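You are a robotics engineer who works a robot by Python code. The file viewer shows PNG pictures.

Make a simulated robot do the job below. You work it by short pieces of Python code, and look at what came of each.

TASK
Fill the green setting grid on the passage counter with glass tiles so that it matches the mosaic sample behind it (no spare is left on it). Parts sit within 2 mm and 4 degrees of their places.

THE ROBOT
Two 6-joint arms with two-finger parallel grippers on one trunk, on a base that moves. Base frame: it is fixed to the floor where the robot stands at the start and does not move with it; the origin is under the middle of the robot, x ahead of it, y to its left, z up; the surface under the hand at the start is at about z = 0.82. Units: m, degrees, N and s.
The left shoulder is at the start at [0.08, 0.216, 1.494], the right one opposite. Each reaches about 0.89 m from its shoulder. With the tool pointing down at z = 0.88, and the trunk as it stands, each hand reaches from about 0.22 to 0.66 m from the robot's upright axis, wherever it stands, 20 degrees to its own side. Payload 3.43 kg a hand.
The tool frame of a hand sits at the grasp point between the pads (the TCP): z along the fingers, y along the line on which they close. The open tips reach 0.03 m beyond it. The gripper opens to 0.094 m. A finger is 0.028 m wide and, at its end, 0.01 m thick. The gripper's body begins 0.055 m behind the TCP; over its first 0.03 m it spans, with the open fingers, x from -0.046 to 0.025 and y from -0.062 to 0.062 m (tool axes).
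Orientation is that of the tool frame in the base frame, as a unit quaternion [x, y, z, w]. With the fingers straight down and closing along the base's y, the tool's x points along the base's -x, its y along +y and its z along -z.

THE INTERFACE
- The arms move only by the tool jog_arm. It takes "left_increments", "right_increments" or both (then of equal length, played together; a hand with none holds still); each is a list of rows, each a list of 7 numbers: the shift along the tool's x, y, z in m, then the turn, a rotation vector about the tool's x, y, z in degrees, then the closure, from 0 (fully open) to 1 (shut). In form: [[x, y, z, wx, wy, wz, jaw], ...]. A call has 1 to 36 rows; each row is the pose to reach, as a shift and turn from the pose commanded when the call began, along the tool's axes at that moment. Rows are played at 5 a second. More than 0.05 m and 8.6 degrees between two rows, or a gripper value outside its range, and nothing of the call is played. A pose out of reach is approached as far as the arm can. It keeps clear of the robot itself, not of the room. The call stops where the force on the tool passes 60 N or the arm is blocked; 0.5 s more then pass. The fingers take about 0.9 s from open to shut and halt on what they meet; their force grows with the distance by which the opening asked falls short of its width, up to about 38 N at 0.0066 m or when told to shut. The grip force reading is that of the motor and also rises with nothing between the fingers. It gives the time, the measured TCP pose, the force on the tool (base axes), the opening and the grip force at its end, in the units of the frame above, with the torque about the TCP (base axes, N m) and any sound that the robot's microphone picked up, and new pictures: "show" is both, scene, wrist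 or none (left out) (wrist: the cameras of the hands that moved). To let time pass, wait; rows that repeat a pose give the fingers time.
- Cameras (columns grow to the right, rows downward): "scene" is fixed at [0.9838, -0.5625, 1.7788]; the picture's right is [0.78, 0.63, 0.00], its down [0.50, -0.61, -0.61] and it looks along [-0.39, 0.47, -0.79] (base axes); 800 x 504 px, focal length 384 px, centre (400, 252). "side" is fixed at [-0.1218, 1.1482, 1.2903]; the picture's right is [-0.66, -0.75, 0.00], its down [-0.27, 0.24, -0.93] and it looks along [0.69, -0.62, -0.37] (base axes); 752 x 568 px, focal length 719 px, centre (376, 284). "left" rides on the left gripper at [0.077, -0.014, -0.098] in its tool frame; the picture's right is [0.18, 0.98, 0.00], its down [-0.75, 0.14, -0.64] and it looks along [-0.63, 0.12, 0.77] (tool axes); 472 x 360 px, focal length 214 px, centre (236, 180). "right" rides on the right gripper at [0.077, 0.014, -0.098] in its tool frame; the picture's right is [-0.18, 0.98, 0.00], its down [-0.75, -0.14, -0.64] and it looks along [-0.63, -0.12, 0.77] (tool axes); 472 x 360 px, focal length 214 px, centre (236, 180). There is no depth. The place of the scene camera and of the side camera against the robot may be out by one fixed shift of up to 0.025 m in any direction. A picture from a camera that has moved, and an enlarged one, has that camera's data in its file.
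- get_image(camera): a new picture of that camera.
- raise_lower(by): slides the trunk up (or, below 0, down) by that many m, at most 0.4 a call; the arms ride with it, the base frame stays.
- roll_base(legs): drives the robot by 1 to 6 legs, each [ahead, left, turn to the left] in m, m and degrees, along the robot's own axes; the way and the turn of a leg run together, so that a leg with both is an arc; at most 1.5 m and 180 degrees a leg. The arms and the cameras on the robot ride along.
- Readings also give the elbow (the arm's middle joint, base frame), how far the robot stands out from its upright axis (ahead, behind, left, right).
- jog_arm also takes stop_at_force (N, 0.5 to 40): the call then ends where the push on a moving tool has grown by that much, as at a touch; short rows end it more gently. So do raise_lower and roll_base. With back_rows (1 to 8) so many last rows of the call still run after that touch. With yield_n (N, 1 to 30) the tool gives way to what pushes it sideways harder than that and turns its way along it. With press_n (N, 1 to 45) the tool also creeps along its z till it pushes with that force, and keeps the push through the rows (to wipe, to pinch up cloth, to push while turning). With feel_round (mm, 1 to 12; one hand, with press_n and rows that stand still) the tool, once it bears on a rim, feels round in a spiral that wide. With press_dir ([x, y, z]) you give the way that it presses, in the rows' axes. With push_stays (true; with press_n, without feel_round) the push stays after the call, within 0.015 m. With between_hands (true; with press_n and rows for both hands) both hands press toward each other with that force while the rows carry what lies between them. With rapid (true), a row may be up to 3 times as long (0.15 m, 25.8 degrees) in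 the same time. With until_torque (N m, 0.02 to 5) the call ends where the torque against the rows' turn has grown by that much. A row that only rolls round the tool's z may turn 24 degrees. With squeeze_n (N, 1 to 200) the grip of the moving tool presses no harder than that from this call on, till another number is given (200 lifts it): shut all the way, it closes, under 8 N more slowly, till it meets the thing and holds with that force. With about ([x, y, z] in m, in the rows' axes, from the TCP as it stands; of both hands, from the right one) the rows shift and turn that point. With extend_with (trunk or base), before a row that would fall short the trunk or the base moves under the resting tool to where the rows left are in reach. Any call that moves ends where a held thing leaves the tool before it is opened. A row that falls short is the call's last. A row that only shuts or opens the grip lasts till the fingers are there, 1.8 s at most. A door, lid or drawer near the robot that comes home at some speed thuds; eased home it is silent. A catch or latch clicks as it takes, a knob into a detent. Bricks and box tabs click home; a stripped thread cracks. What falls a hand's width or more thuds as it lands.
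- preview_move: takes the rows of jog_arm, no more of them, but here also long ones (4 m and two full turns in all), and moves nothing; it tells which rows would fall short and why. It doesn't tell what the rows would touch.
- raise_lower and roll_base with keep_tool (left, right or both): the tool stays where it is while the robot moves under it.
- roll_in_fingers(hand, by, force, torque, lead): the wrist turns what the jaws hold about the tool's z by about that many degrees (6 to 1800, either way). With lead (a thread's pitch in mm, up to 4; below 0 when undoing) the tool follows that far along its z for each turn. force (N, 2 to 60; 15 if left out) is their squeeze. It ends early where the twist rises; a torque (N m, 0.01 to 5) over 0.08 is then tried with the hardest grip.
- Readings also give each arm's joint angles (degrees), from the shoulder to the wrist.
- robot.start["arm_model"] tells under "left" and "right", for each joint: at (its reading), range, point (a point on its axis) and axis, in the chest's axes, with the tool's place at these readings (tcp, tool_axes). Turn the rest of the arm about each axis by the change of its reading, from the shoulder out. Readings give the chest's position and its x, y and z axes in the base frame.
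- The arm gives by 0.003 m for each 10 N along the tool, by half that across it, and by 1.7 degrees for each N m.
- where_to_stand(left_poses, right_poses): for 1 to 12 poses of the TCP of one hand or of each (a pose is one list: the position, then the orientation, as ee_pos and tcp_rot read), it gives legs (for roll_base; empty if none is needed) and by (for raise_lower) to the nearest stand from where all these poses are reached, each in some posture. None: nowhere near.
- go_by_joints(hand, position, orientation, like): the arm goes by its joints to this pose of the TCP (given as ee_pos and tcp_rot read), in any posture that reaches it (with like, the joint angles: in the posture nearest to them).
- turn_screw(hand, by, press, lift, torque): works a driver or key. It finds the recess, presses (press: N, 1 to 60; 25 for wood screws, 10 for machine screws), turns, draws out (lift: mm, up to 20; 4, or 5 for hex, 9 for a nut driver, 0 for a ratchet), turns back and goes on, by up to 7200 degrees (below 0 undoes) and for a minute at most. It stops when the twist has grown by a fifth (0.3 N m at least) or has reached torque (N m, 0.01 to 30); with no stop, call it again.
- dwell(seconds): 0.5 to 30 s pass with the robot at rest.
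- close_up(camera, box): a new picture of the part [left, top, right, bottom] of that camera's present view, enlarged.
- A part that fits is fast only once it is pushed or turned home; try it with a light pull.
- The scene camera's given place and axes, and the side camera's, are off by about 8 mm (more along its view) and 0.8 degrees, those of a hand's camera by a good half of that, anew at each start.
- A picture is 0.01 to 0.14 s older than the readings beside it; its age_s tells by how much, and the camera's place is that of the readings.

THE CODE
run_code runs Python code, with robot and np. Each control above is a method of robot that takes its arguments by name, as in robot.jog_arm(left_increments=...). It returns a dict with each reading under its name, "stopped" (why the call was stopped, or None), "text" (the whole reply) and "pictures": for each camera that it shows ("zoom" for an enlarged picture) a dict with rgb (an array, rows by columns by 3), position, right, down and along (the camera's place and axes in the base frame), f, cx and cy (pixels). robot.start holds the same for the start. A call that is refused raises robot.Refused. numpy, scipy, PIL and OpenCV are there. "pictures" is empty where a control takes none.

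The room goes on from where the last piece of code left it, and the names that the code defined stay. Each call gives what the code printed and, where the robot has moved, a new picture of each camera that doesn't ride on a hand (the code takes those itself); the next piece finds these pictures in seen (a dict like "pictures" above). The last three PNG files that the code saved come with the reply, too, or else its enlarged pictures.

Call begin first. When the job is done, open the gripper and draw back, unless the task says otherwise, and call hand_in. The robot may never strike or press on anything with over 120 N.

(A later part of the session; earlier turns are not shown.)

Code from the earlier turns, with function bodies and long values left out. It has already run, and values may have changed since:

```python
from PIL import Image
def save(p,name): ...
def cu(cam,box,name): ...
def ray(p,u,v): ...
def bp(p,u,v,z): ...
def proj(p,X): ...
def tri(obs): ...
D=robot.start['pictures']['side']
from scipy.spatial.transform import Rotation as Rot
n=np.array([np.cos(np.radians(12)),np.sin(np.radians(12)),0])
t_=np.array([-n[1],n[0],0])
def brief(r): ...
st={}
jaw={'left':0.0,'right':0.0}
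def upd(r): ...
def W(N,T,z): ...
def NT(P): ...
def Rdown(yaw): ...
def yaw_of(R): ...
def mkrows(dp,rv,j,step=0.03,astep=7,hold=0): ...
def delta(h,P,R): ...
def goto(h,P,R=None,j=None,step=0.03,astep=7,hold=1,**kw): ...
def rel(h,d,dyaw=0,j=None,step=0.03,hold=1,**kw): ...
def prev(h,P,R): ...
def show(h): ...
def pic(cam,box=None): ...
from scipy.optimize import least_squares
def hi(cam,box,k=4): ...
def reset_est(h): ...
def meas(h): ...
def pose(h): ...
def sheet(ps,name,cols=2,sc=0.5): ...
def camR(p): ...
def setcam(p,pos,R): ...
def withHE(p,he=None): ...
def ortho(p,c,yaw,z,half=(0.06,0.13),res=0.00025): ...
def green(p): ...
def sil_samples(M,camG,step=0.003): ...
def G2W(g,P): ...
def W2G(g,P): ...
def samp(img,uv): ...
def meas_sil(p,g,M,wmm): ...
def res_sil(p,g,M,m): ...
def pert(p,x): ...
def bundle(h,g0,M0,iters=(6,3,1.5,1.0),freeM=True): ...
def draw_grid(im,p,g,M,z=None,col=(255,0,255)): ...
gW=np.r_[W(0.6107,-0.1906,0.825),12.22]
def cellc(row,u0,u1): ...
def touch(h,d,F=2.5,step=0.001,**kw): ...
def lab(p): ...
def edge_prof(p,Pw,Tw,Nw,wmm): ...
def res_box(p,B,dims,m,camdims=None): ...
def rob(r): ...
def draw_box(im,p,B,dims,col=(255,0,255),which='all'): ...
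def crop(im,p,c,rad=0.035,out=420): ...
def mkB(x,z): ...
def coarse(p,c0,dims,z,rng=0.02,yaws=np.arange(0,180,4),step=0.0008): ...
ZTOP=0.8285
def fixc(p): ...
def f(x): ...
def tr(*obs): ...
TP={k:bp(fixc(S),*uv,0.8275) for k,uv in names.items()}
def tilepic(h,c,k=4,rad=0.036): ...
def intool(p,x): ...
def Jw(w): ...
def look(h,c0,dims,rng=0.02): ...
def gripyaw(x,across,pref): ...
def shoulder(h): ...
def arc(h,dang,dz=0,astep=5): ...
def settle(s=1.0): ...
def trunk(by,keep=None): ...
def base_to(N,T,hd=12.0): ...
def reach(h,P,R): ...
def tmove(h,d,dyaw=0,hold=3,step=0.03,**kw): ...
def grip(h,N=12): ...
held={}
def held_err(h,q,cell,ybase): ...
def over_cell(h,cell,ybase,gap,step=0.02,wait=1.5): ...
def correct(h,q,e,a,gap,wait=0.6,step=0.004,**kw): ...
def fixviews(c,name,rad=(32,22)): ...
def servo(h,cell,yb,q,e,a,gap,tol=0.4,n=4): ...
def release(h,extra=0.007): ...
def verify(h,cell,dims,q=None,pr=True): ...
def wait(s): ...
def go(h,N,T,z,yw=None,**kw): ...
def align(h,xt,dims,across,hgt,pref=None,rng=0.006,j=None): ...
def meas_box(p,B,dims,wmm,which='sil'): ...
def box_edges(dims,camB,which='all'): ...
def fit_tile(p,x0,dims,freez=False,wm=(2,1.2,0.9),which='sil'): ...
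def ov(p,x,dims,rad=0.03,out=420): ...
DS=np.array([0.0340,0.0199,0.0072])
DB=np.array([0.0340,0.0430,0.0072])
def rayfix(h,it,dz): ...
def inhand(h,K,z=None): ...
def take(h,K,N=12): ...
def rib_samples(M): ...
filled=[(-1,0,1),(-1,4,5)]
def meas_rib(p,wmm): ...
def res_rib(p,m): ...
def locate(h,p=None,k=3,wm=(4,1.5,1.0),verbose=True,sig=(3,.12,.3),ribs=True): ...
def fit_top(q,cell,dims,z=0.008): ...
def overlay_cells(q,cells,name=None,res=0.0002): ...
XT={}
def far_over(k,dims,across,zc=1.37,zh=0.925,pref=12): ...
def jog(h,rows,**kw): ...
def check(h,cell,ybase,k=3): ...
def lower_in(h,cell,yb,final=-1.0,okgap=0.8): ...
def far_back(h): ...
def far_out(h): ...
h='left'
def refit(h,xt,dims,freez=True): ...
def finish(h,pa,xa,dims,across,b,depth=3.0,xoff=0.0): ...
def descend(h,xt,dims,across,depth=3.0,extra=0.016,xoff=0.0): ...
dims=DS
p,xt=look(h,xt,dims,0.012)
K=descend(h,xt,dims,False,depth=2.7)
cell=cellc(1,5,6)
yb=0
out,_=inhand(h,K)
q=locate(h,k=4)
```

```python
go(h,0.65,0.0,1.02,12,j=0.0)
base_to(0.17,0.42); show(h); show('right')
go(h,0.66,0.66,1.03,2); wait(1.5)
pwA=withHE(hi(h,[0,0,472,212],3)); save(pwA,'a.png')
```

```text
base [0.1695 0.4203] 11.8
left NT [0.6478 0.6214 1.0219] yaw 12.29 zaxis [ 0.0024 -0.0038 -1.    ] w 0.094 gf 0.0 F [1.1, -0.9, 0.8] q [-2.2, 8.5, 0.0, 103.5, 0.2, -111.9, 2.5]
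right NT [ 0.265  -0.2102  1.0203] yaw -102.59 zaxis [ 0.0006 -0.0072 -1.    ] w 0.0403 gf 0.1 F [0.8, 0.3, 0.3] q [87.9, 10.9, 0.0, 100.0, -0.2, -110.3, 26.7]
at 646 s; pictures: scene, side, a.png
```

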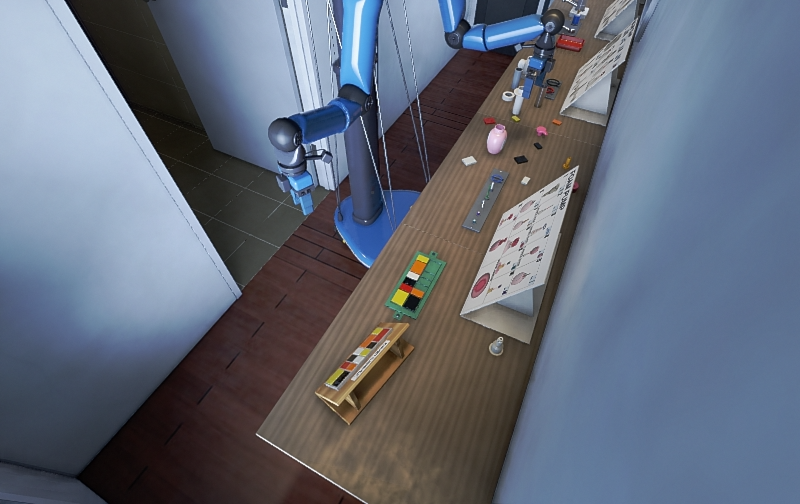

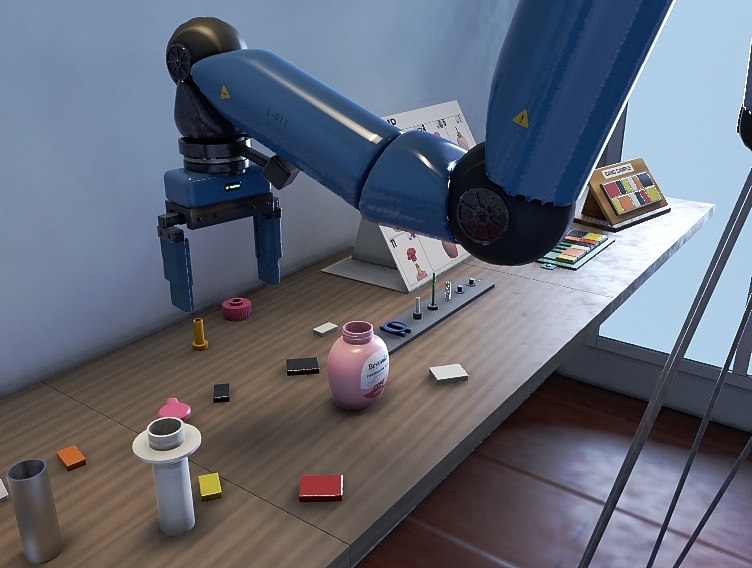

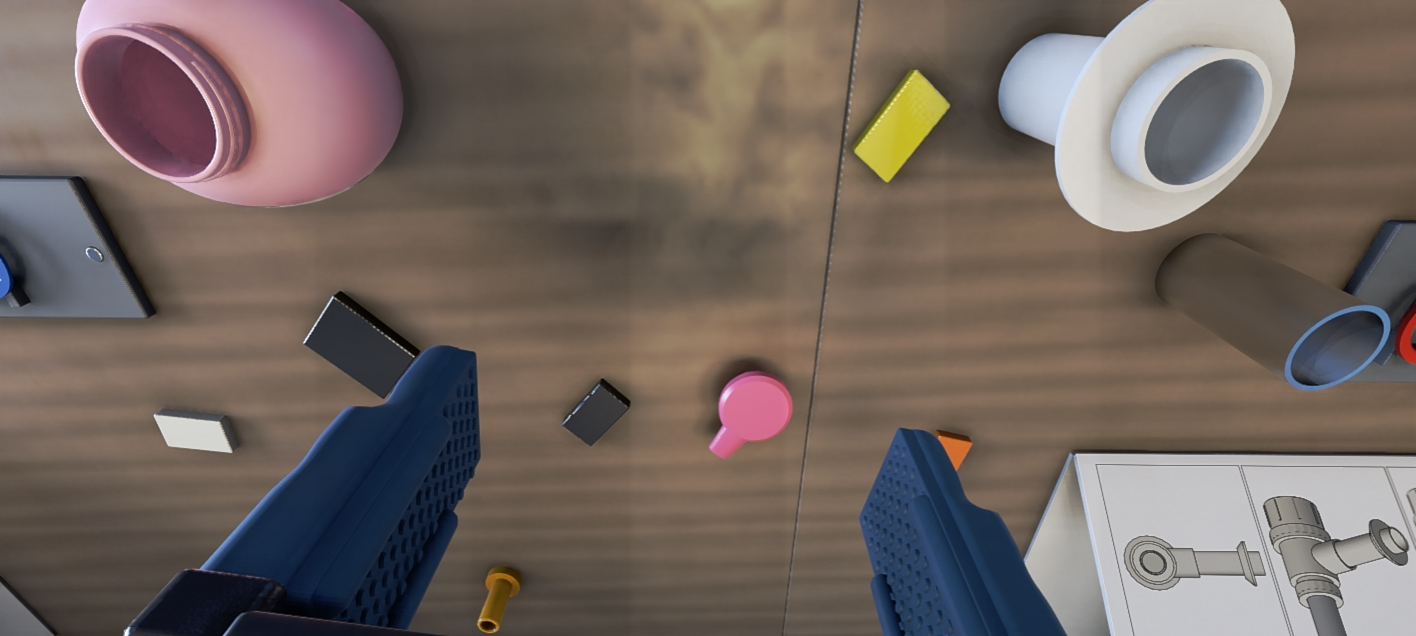

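```python
for k,dd in(('w_s2',DS),('k_s2',DS),('y_s2',DS),('k_b2',DB)):
    x,sc=coarse(pwA,TP[k],dd,ZTOP,0.012,yaws=np.arange(0,180,2)); XT[k]=np.r_[x,ZTOP]; print(k,NT(np.r_[x[:2],0])[:2],x[2],'across yaw',gripyaw(x,True,12),'along',gripyaw(x,False,12),sc)
go(h,0.56,0.72,1.01,2); wait(1.5)
pwB=withHE(hi(h,[0,0,472,212],3)); save(pwB,'a.png')
k='r_b'; x,sc=coarse(pwB,TP[k],DB,ZTOP,0.012,yaws=np.arange(0,180,2)); XT[k]=np.r_[x,ZTOP]; print(k,NT(np.r_[x[:2],0])[:2],x[2],'across yaw',gripyaw(x,True,12),'along',gripyaw(x,False,12),sc)
uv=proj(fixc(D),pose(h)[0]+[0,0,0.05]); zg=pic('side',[uv[0]-130,uv[1]-130,uv[0]+170,uv[1]+100]); save(zg,'b.png')
zt=pic('side',[100,400,280,545]); save(zt,'c.png')
```

```text
w_s2 [0.764  0.3853] 96.0 across yaw 6.0 along 96.0 7.421391
k_s2 [0.7498 0.6051] 148.0 across yaw 58.0 along -32.0 5.8729277
y_s2 [0.6177 0.7412] 156.0 across yaw 66.0 along -24.0 9.789517
k_b2 [0.7154 0.4923] 148.0 across yaw 58.0 along -32.0 7.153282
r_b [0.5253 0.6741] 140.0 across yaw 50.0 along -40.0 8.158213
at 649 s; pictures: scene, side, a.png, b.png, c.png
```

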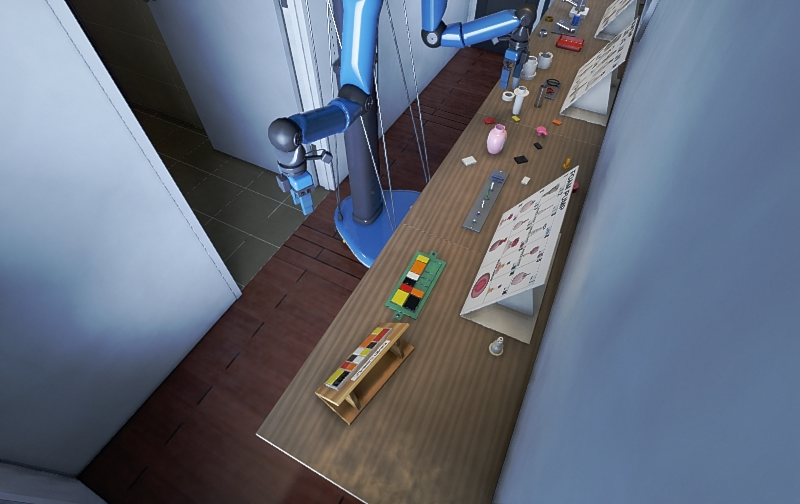

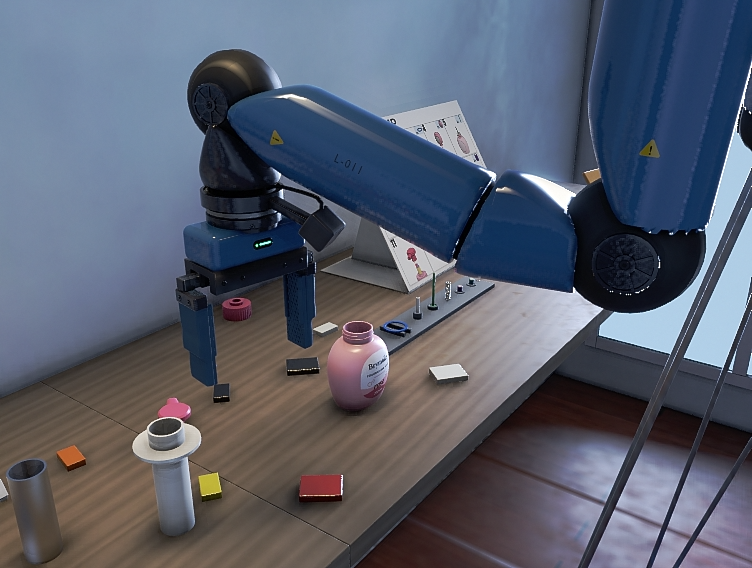

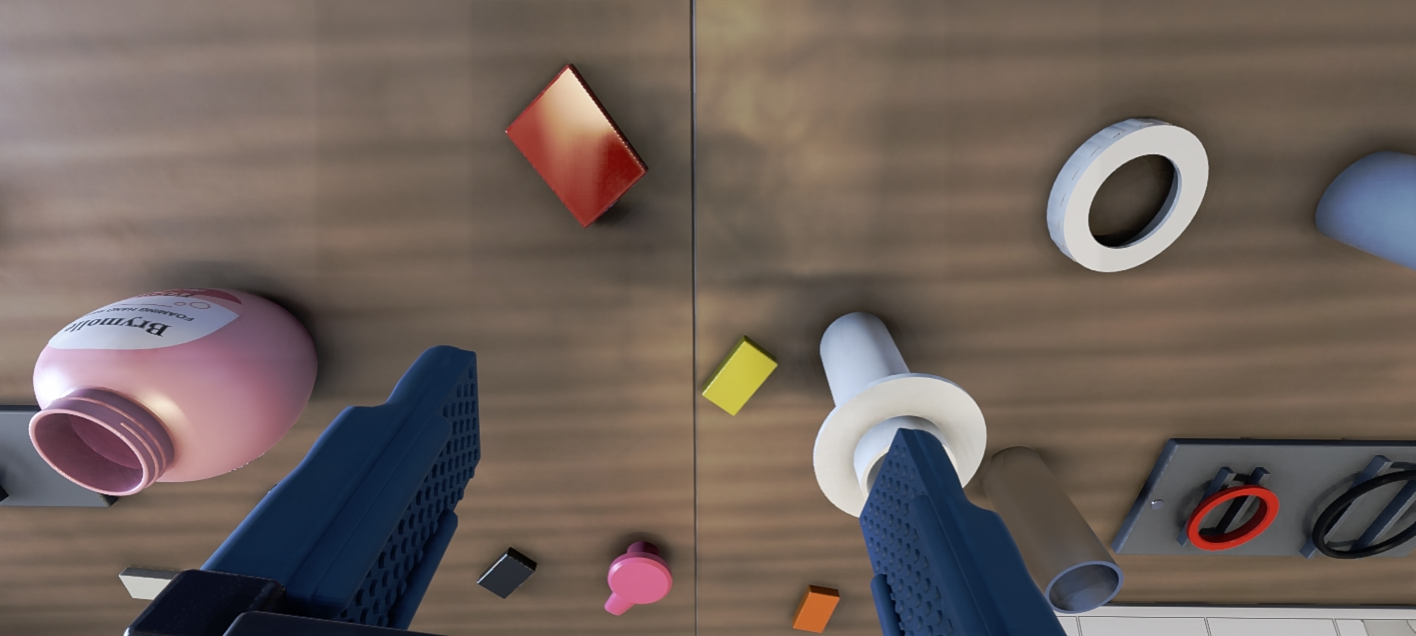

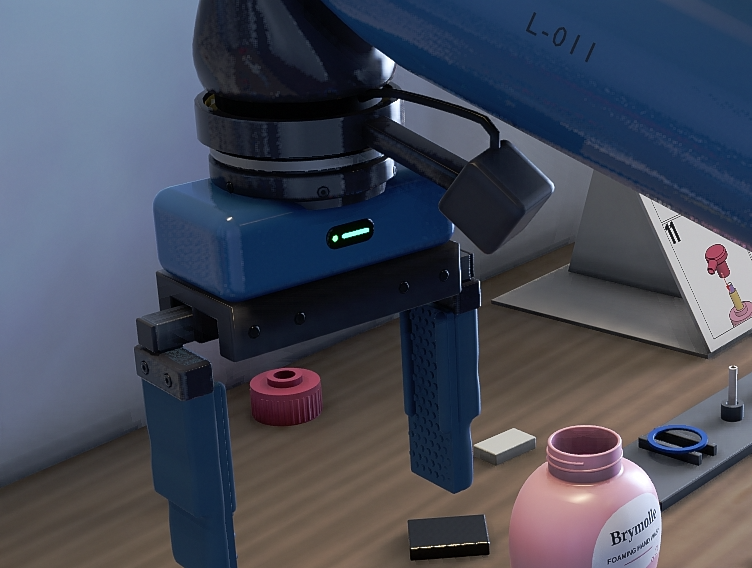

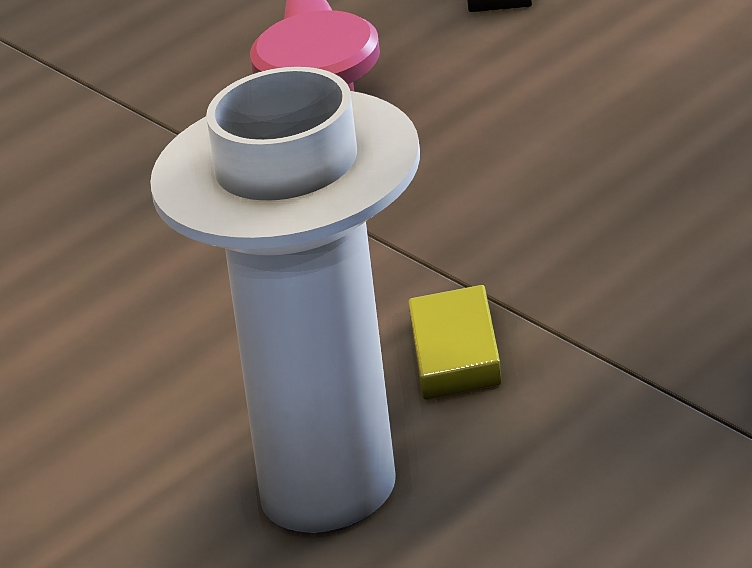

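```python
bA=[(998,95),(1005,68),(1022,45),(1047,34),(1010,122)];bB=[(820,348),(828,326),(845,314),(862,311),(878,318)]
fA=[(1055,150),(1075,205),(1125,231),(1200,195),(1265,130),(1295,50),(1280,0),(1148,0),(1090,55)];fB=[(813,455),(830,500),(860,517),(987,435),(970,395),(915,374),(860,388),(825,420)]
tA=[(1137,160),(1150,183),(1180,191),(1225,172),(1265,125),(1273,90),(1258,58),(1225,49),(1180,72),(1148,115)]
def cres(p,pts,c,r,z): return [np.linalg.norm(NT(bp(p,*q,z))[:2]-c)-r for q in pts]
f=lambda x:np.array(cres(pwA,bA,x[:2],x[2],0.8205)+cres(pwB,bB,x[:2],x[2],0.8205)+cres(pwA,fA,x[:2],x[3],x[4])+cres(pwB,fB,x[:2],x[3],x[4])+cres(pwA,tA,x[:2],x[2],x[5]))*1000
s=least_squares(f,[0.61,0.79,0.016,0.031,0.912,0.93]); print(s.x,s.fun.std()); TUBE=s.x
nA=[(75,70),(95,32),(140,22),(195,55),(225,110),(222,160),(195,181),(140,165),(95,120)];nB=[(29,425),(45,402),(85,402),(135,430),(157,465),(145,490),(110,494),(55,468)]
s=least_squares(lambda x:np.array(cres(pwA,nA,x[:2],x[2],x[3])+cres(pwB,nB,x[:2],x[2],x[3]))*1000,[0.61,0.51,0.015,0.92]); print('bottle neck',s.x,s.fun.std()); BOT=s.x
print('steel top',tri([(pwA,1337,348),(pwB,1085,586)])[0]@np.c_[n,t_,[0,0,1]],'pump top',NT(tri([(pwA,755,408),(pwB,640,579)])[0]),'ring',NT(bp(pwB,1133,198,0.835)))
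print('orange pin',NT(bp(pwA,503,580,0.822)),'poster2 corner',NT(bp(pwA,1072,454,0.826)),'plate corners',[NT(bp(pwA,*q,0.826)) for q in[(80,178),(152,317)]])
def boxpts(x0,x1,y0,y1,z0,z1,s=0.003):
    g=np.stack(np.meshgrid(*[np.linspace(a,b,max(2,int((b-a)/s)+1)) for a,b in((x0,x1),(y0,y1),(z0,z1))],indexing='ij'),-1)
    m=np.zeros(g.shape[:3],bool); m[[0,-1]]=1;m[:,[0,-1]]=1;m[:,:,[0,-1]]=1; return g[m]
def handpts(w):
    L=[boxpts(-.046,.025,-.062,.062,-.085,-.055),boxpts(-.056,.04,-.062,.062,-.20,-.085,.006),boxpts(.06,.112,-.04,.01,-.13,-.078,.005),boxpts(.03,.07,-.03,.01,-.14,-.10,.005)]
    for sgn in(1,-1):
        for th,z0,z1 in((.010,0.004,.03),(.017,-.055,0.004)):
            P=boxpts(-.015,.015,w/2,w/2+th,z0,z1,.002); P[:,1]*=sgn; L.append(P)
    return np.concatenate(L)
OBS={'tube':(TUBE[0],TUBE[1],TUBE[2]+.001,0.82,TUBE[5]),'flange':(TUBE[0],TUBE[1],TUBE[3],TUBE[4]-.006,TUBE[4]+.002),'bottle':(BOT[0],BOT[1],0.04,0.82,BOT[3]-.012),'neck':(BOT[0],BOT[1],BOT[2]+.002,0.82,BOT[3]),'steel':(0.677,0.878,0.018,0.82,0.92),'pump':(0.742,0.682,0.03,0.82,0.85)}
def clear(P,R,w):
    X=NT(R.apply(handpts(w))+P); out={}
    for k,(a,b,r,z0,z1) in OBS.items():
        dr=np.hypot(X[:,0]-a,X[:,1]-b)-r; dz=np.maximum(z0-X[:,2],X[:,2]-z1)
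        out[k]=round(float(np.where((dr<0)&(dz<0),np.maximum(dr,dz),np.hypot(np.maximum(dr,0),np.maximum(dz,0))).min())*1000,1)
    return out
for k,dd in(('r_b',DB),('w_s2',DS),('k_s2',DS),('y_s2',DS)):
    for pref in(12,192):
        yw=gripyaw(XT[k],False,pref); print(k,yw,clear(np.r_[XT[k][:2],0.8505],Rdown(yw),dd[1]+.016))
```

```text
[0.6025 0.794  0.0156 0.0302 0.915  0.9327] 0.527182630133716
bottle neck [0.6037 0.5109 0.0192 0.9199] 0.851313359613596
steel top [0.6721 0.8909 0.9099] pump top [0.7352 0.6885 0.8434] ring [0.5359 0.889  0.835 ]
orange pin [0.8771 0.5303 0.822 ] poster2 corner [0.7706 0.869  0.826 ] plate corners [array([0.6407, 0.3972, 0.826 ]), array([0.7003, 0.3954, 0.826 ])]
r_b -40.0 {'tube': 56.4, 'flange': 45.7, 'bottle': 85.5, 'neck': 100.9, 'steel': 167.8, 'pump': 122.9}
r_b 140.0 {'tube': 56.0, 'flange': 42.5, 'bottle': 37.2, 'neck': 50.5, 'steel': 166.1, 'pump': 132.3}
w_s2 96.0 {'tube': 345.7, 'flange': 332.6, 'bottle': 86.7, 'neck': 102.2, 'steel': 414.0, 'pump': 223.8}
w_s2 276.0 {'tube': 305.5, 'flange': 292.1, 'bottle': 94.0, 'neck': 109.7, 'steel': 363.8, 'pump': 170.4}
k_s2 -32.0 {'tube': 110.8, 'flange': 97.9, 'bottle': 68.3, 'neck': 87.0, 'steel': 170.1, 'pump': 16.5}
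k_s2 148.0 {'tube': 164.6, 'flange': 152.1, 'bottle': 67.3, 'neck': 86.0, 'steel': 186.6, 'pump': 16.5}
y_s2 -24.0 {'tube': 1.8, 'flange': -2.5, 'bottle': 112.5, 'neck': 128.7, 'steel': 65.8, 'pump': 81.2}
y_s2 156.0 {'tube': -15.5, 'flange': -2.5, 'bottle': 120.2, 'neck': 136.6, 'steel': 65.5, 'pump': 78.5}
at 649 s; pictures: none, as the robot has not moved
```

```python
OBS['steel']=(0.672,0.889,0.018,0.82,0.915); OBS['pump']=(0.737,0.685,0.028,0.82,0.847)
dims=DB; xt=XT['r_b']
go(h,0.525,0.674,0.97,-40,j=Jw(0.059)); go(h,0.525,0.674,0.92,-40); wait(1.2)
p,xt=look(h,xt,dims,0.008)
K=descend(h,xt,dims,False); take(h,K); show(h)
```

```text
tile NT [0.5265 0.6743] yaw 140.3 score 7.9 (56, 56)
tile NT [0.5262 0.6755] yaw 140.4 score 7.6 (56, 56)
 in tool [ 1.3   0.73 34.74  0.09]
tile NT [0.5265 0.6757] yaw 140.1 score 6.5 (56, 48)
 in tool [ 0.07  0.54  8.   -0.48]
  (touch)
 refit in tool [-0.29 -0.45 -7.85  0.35] (56, 48) ztop 0.8280 read z 0.8501
 bias -0.15
 refit in tool [-0.37 -0.42 -2.82  0.19] (56, 50) ztop 0.8281 read z 0.8555
 before grip [-0.28 -0.43 -2.97  0.19]
grip w 0.0421 gf 10.1 F [0.4, -0.2, 0.1]
 in hand [ 0.11  0.1  -2.97 -0.14] res by edge [np.float64(0.09), np.float64(-0.06)] 28 28 w 0.0421
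left NT [0.5257 0.6754 0.8923] yaw -39.77 zaxis [ 0.0013 -0.0027 -1.    ] w 0.0421 gf 10.5 F [-0.4, -1.4, -0.1] q [8.1, -12.0, 0.0, 102.4, 0.1, -90.4, -60.0]
at 671 s; pictures: scene, side, a.png
```

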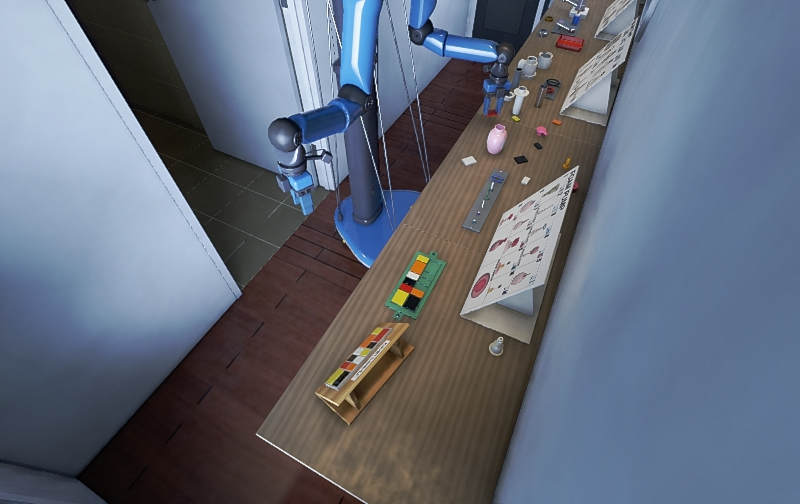

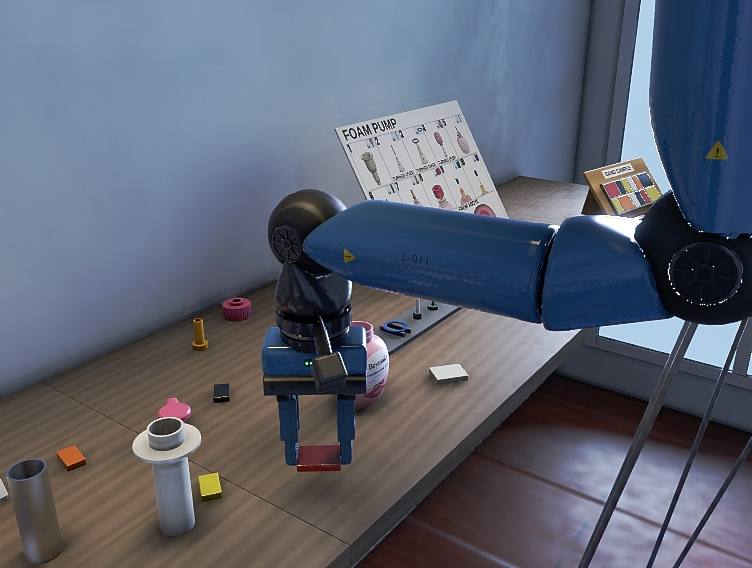

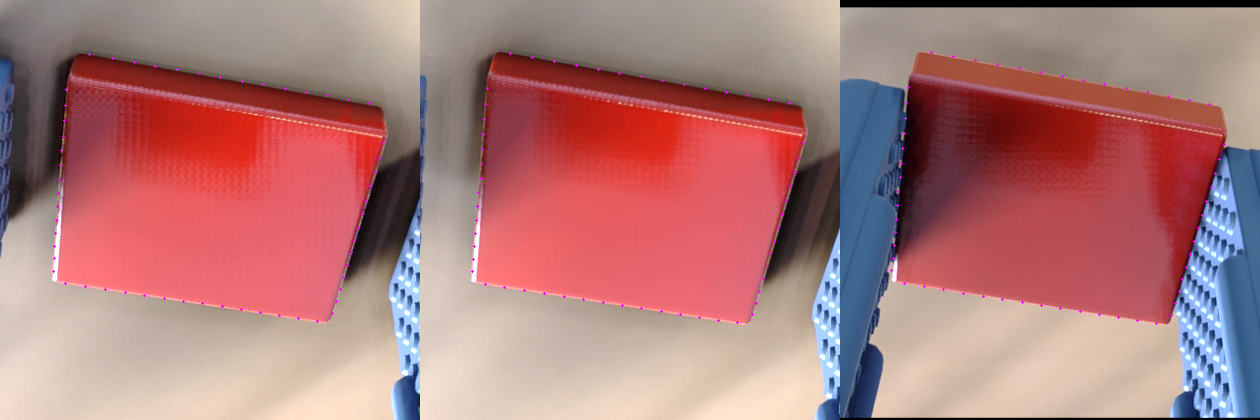

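```python
held[h]=np.array([0.05,0.1,-2.97,-0.08])
def home_with(h):
    c=NT(pose(h)[0]); go(h,c[0],c[1],0.99,step=0.02)
    s=NT(shoulder(h)); go(h,0.63,s[1],1.01,12,step=0.02)
    base_to(0.17,-0.20); print('w',st[h+'_width'])
    go(h,0.63,-0.12,0.93,12,step=0.02)
home_with(h)
cell=cellc(1,0,2); yb=0
over_cell(h,cell,yb,0.03); out,_=inhand(h,K)
if abs(out[0]-held[h][0])<0.8: held[h][0]=(out[0]+held[h][0])/2
q,e,a=lower_in(h,cell,yb)
fixviews(G2W(gW,cell),'b.png')
```

```text
base [ 0.1729 -0.2015] 11.2
w 0.0421
OFF: None [-3.   0.6  1.5]
 in hand [ 0.09  0.1  -2.97 -0.19] res by edge [np.float64(0.12), np.float64(-0.12)] 28 28 w 0.0421
 err N -1.61 T 1.03 gap 31.85 yaw -0.36 sd 0.20 ribs 14 F [1.3, 0.8, 0.1]
 err N 0.58 T -0.94 gap 8.82 yaw 0.14 sd 0.18 ribs 9 F [0.5, 0.5, 0.3]
 err N 1.29 T 0.26 gap 7.57 yaw 0.13 sd 0.18 ribs 9 F [0.5, 0.7, -0.9]
 err N -0.76 T -0.64 gap 4.76 yaw 0.11 sd 0.13 ribs 9 F [0.3, -0.4, -0.8]
 err N 0.53 T 0.61 gap 4.15 yaw -0.37 sd 0.13 ribs 9 F [0.1, -0.1, 0.0]
 err N -0.71 T -0.21 gap 5.21 yaw 0.14 sd 0.13 ribs 9 F [-0.3, -0.5, 0.9]
 err N 0.34 T 0.15 gap 4.87 yaw 0.14 sd 0.13 ribs 9 F [0.5, -0.6, 0.3]
 err N -0.27 T -0.53 gap 2.75 yaw 0.14 sd 0.13 ribs 9 F [0.4, -0.8, 1.4]
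 err N 0.02 T -0.16 gap 0.15 yaw -0.36 sd 0.13 ribs 8 F [0.2, -0.9, 1.1]
at 701 s; pictures: scene, side, b.png
```

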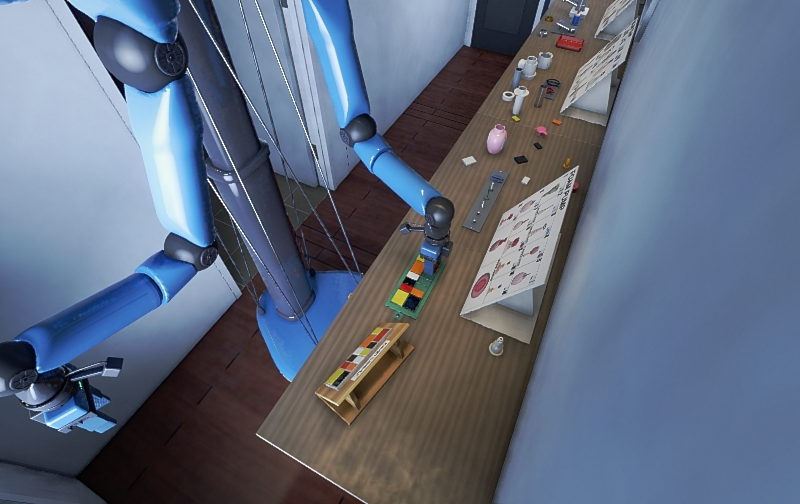

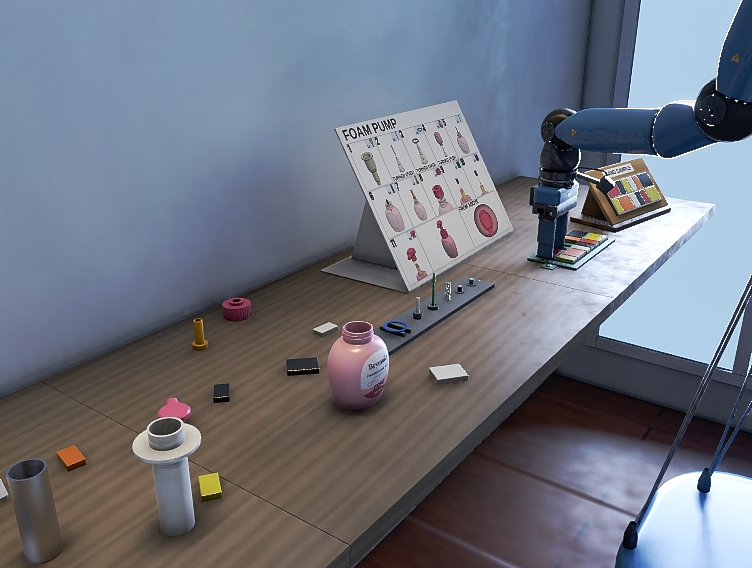

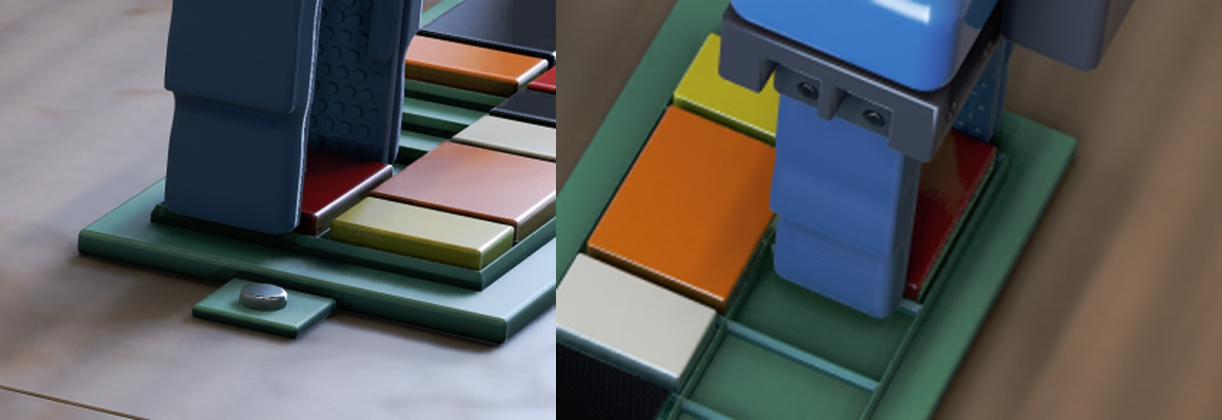

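```python
release(h); filled.append((1,0,2))
go(h,0.63,-0.10,0.96); go(h,0.65,0.0,1.02,12)
base_to(0.17,0.42)
go(h,0.63,0.70,1.01,-24); wait(1.5)
dims=DS
p,xt=look(h,XT['y_s2'],dims,0.008); XT['y_s2']=xt; Image.fromarray(ov(p,xt,dims)).save('a.png')
def tilted(xt,th,uoff=0.013,zc=0.8205+0.0012):
    R0=Rdown(gripyaw(xt,False,-24)); u=R0.apply([-1,0,0])      # lean toward the tool's -x
    R=Rot.from_rotvec(np.cross([0,0,1],u)*np.radians(th))*R0
    corner=np.r_[xt[:2],zc]+u*uoff
    return corner-R.apply([-0.014,0,0.03]),R,u
for th in(15,20,25,30):
    P,R,u=tilted(xt,th)
    cs=[clear(P-R.apply([0,0,d]),R,0.034) for d in np.arange(0,0.13,0.01)]
    print(th,NT(P),{k:min(c[k] for c in cs) for k in cs[0]},cs[0],prev(h,P,R)[:150])
```

```text
open w 0.0492
base [0.1596 0.4228] 12.5
tile NT [0.6187 0.7424] yaw 156.7 score 8.9 (56, 31)
15 [0.6246 0.7382 0.8543] {'tube': 12.0, 'flange': 10.2, 'bottle': 101.9, 'neck': 119.6, 'steel': 78.5, 'pump': 60.3} {'tube': 12.0, 'flange': 10.2, 'bottle': 101.9, 'neck': 119.6, 'steel': 78.5, 'pump': 60.3} every row is in reach
20 [0.6269 0.7366 0.8547] {'tube': 12.7, 'flange': 18.3, 'bottle': 99.2, 'neck': 117.1, 'steel': 82.0, 'pump': 52.7} {'tube': 12.7, 'flange': 18.3, 'bottle': 99.2, 'neck': 117.1, 'steel': 82.0, 'pump': 52.7} every row is in reach
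25 [0.6293 0.7349 0.8548] {'tube': 13.7, 'flange': 26.4, 'bottle': 97.3, 'neck': 115.3, 'steel': 86.0, 'pump': 45.0} {'tube': 13.7, 'flange': 26.4, 'bottle': 97.3, 'neck': 115.3, 'steel': 86.0, 'pump': 45.0} every row is in reach
30 [0.6316 0.7332 0.8547] {'tube': 14.8, 'flange': 34.6, 'bottle': 96.0, 'neck': 114.5, 'steel': 90.5, 'pump': 37.3} {'tube': 14.8, 'flange': 34.6, 'bottle': 96.0, 'neck': 114.5, 'steel': 90.5, 'pump': 37.3} every row is in reach
at 717 s; pictures: scene, side, a.png
```

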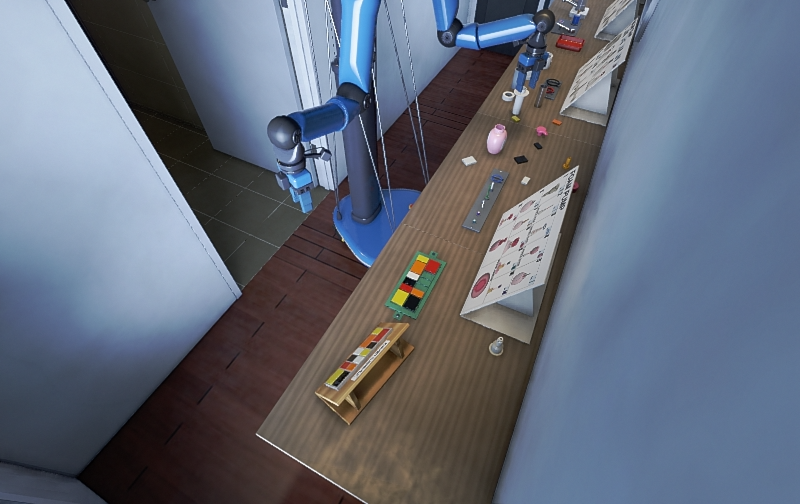

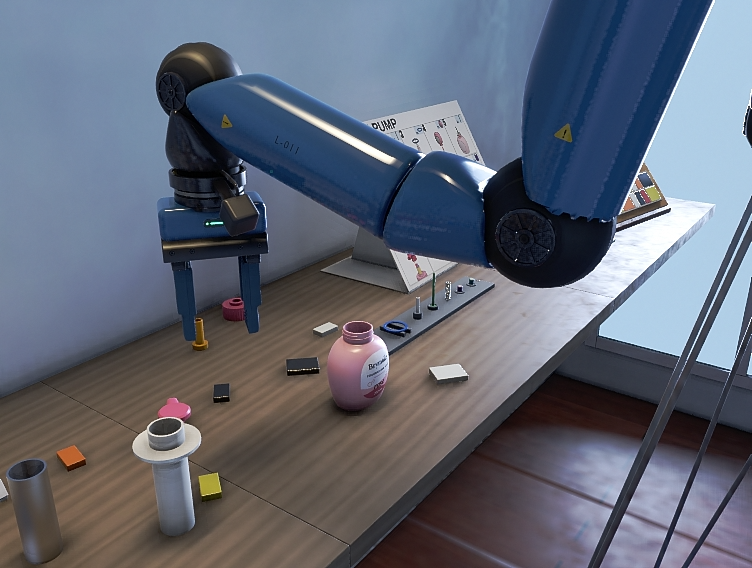

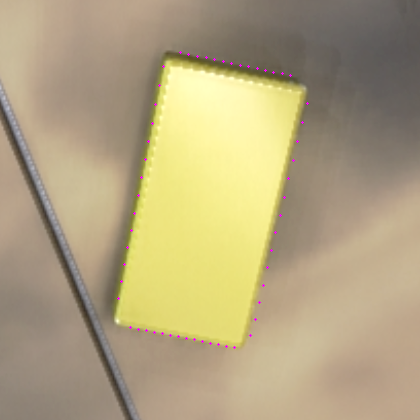

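```python
P,R,u=tilted(xt,22)
print('regrip spot',clear(W(0.625,0.66,0.8505),Rdown(-24),0.036))
Pa=P-R.apply([0,0,0.14]); print(NT(Pa))
p0,R0=pose(h)
from scipy.spatial.transform import Slerp
sl=Slerp([0,1],Rot.concatenate([R0,R])); print(min(min(clear(p0+(Pa-p0)*s_,sl(s_),0.05).values()) for s_ in np.linspace(0,1,6)))
assert reach(h,Pa,R)
goto(h,Pa,R,j=Jw(0.034),step=0.02,astep=4,hold=2); wait(1)
goto(h,P-R.apply([0,0,0.04]),R,step=0.008,stop_at_force=4); wait(1); show(h)
p,x=look(h,xt,dims,0.006); Image.fromarray(ov(p,x,dims,0.05,500)).save('a.png')
save(pic('side',[90,300,330,540]),'b.png'); save(pic('scene',[485,70,575,140]),'c.png')
```

```text
regrip spot {'tube': 49.4, 'flange': 40.3, 'bottle': 35.3, 'neck': 53.7, 'steel': 144.6, 'pump': 51.5}
[0.6707 0.7056 0.9846]
67.6
left NT [0.6404 0.7271 0.8917] yaw -23.28 zaxis [-0.3458  0.1498 -0.9263] w 0.0345 gf 0.1 F [0.0, 0.9, 0.1] q [4.6, 20.0, 0.0, 61.2, -14.3, -98.2, -40.0]
tile NT [0.6182 0.741 ] yaw 156.6 score 9.8 (56, 55)
at 725 s; pictures: scene, side, a.png, b.png, c.png
```

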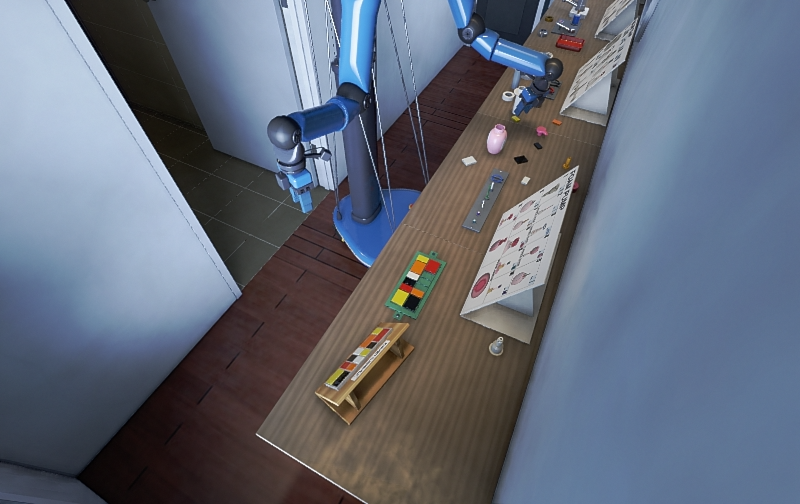

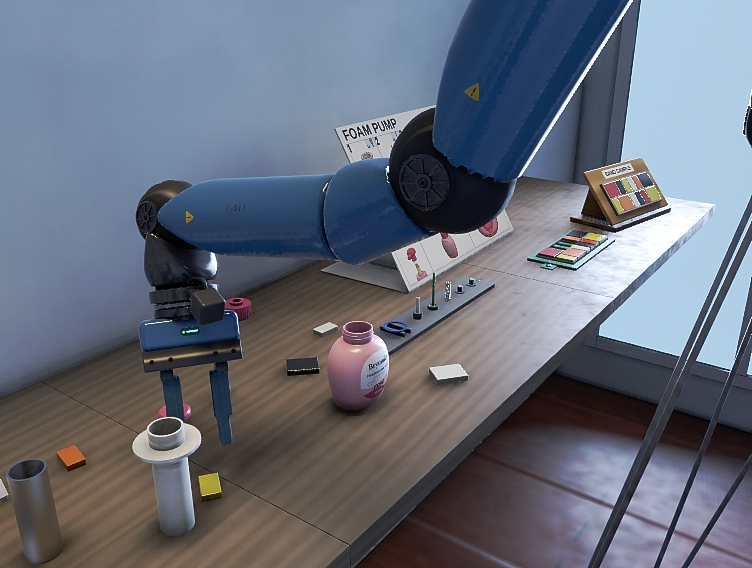

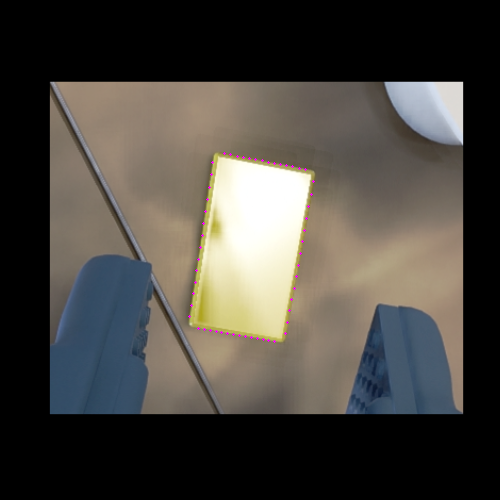

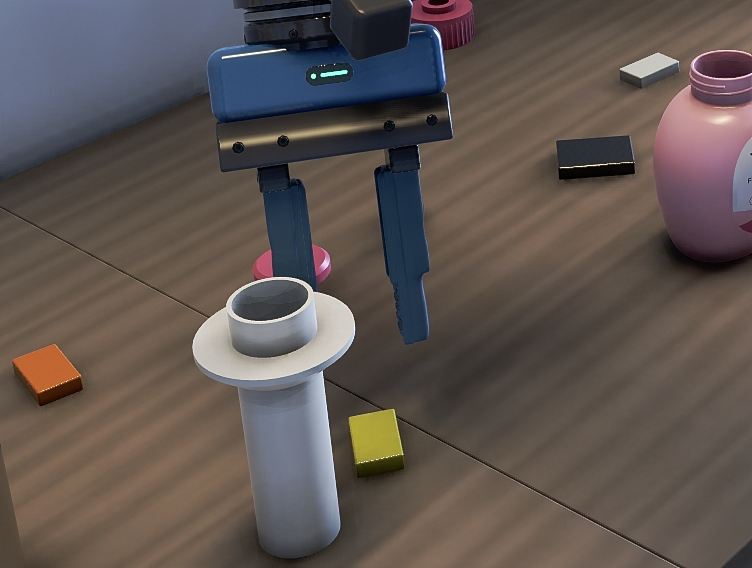

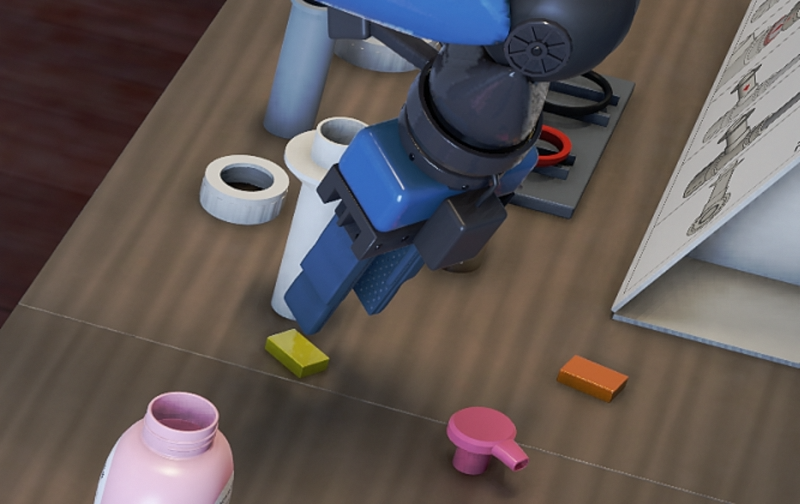

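```python
xt=x; P,R,u=tilted(xt,22)
goto(h,P-R.apply([0,0,0.012]),R,step=0.004,stop_at_force=4); wait(0.8)
p,xt=look(h,xt,dims,0.006); P,R,u=tilted(xt,22)
print(clear(*pose(h),0.034))
goto(h,P+[0,0,0.003],R,step=0.002,stop_at_force=4); wait(0.5)
r=touch(h,0.009,3,0.0007); wait(0.5); show(h)
rel(h,[0,0,0.0012],hold=2); wait(0.5)
p,xt=look(h,xt,dims,0.006); print(intool(p,xt)); Image.fromarray(ov(p,xt,dims,0.04,500)).save('a.png')
save(pic('side',[120,370,300,540]),'b.png'); save(pic('scene',[490,85,560,135]),'c.png')
```

```text
tile NT [0.6194 0.7404] yaw 156.7 score 10.0 (56, 55)
{'tube': 17.8, 'flange': 27.5, 'bottle': 97.4, 'neck': 114.9, 'steel': 87.7, 'pump': 57.6}
  (touch)
left NT [0.6299 0.734  0.8533] yaw -23.26 zaxis [-0.339   0.146  -0.9294] w 0.0345 gf 0.1 F [-0.1, 0.7, 0.6] q [5.8, 20.3, 0.0, 53.6, -14.0, -90.6, -39.4]
tile NT [0.62   0.7408] yaw 156.6 score 9.5 (56, 42)
[ 1.494   0.4024 -1.4332 -0.1271]
at 733 s; pictures: scene, side, a.png, b.png, c.png
```

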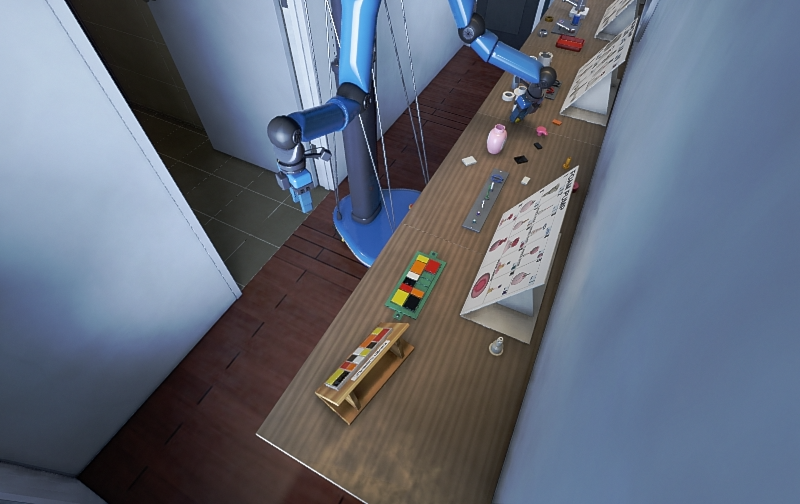

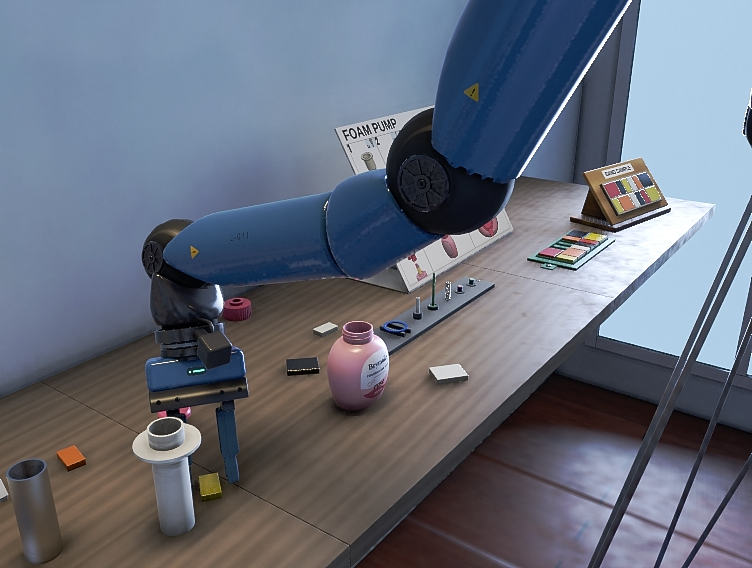

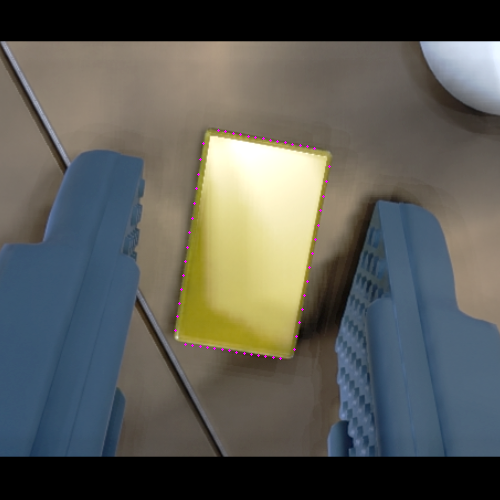

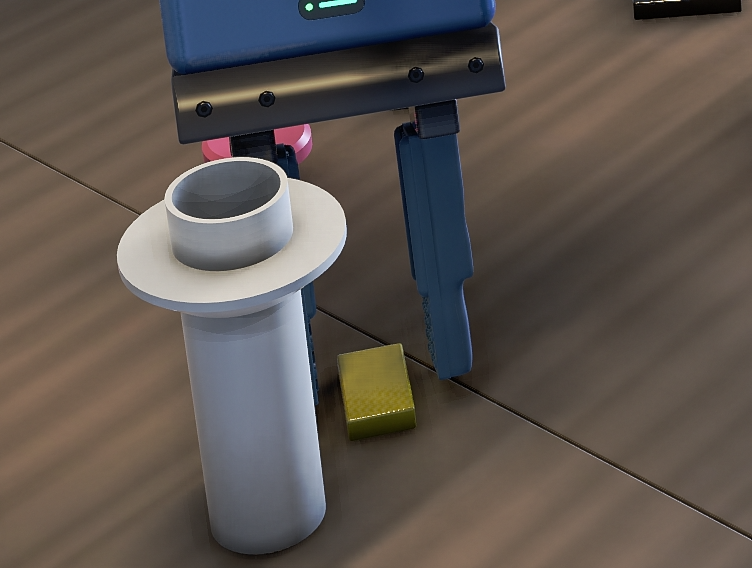

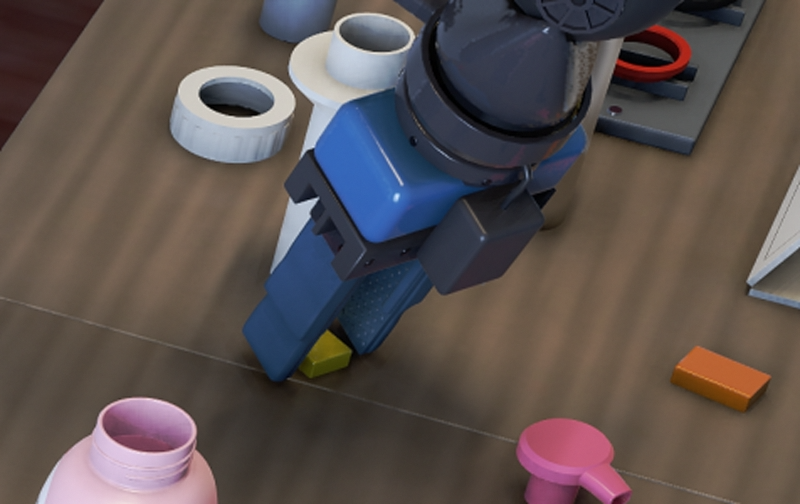

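```python
grip(h)
assert 0.017<st['left_width']<0.022
tmove(h,[0,0,-8],step=0.003); p0,R0=pose(h)
d=W(0.625,0.662,0)-np.r_[xt[:2],0]-(-R0.apply([0,0,0.008]))*[1,1,0]
print([min(clear(p0+d*s_,R0,0.034).values()) for s_ in np.linspace(0,1,5)])
goto(h,p0+d,R0,step=0.008); wait(0.8); print('w',st['left_width'])
r=touch(h,0.012,2.5,0.0007); wait(0.5); show(h)
jaw[h]=Jw(0.034); jog(h,[[0,0,0,0,0,0,jaw[h]]]*4)
tmove(h,[0,0,-12],step=0.004,hold=0); tmove(h,[0,0,-90],step=0.02)
go(h,0.625,0.662,0.97,-24,step=0.02,astep=4); wait(1.2)
p,xt=look(h,W(0.625,0.662,ZTOP),dims,0.015); Image.fromarray(ov(p,xt,dims)).save('a.png')
print(clear(np.r_[xt[:2],0.8505],Rdown(gripyaw(xt,False,-24)),0.036))
```

```text
grip w 0.0193 gf 9.7 F [-0.8, 0.7, 0.4]
[18.9, 34.9, 49.1, 45.4, 33.2]
w 0.0193
  (touch)
left NT [0.6336 0.6549 0.8547] yaw -23.23 zaxis [-0.343   0.1448 -0.9281] w 0.0193 gf 10.2 F [0.0, -0.4, 0.8] q [-4.2, 20.9, 0.0, 52.8, -11.0, -92.6, -30.1]
tile NT [0.623  0.6615] yaw 157.0 score 7.8 (56, 56)
{'tube': 46.8, 'flange': 37.9, 'bottle': 36.5, 'neck': 54.9, 'steel': 144.0, 'pump': 53.7}
at 751 s; pictures: scene, side, a.png
```

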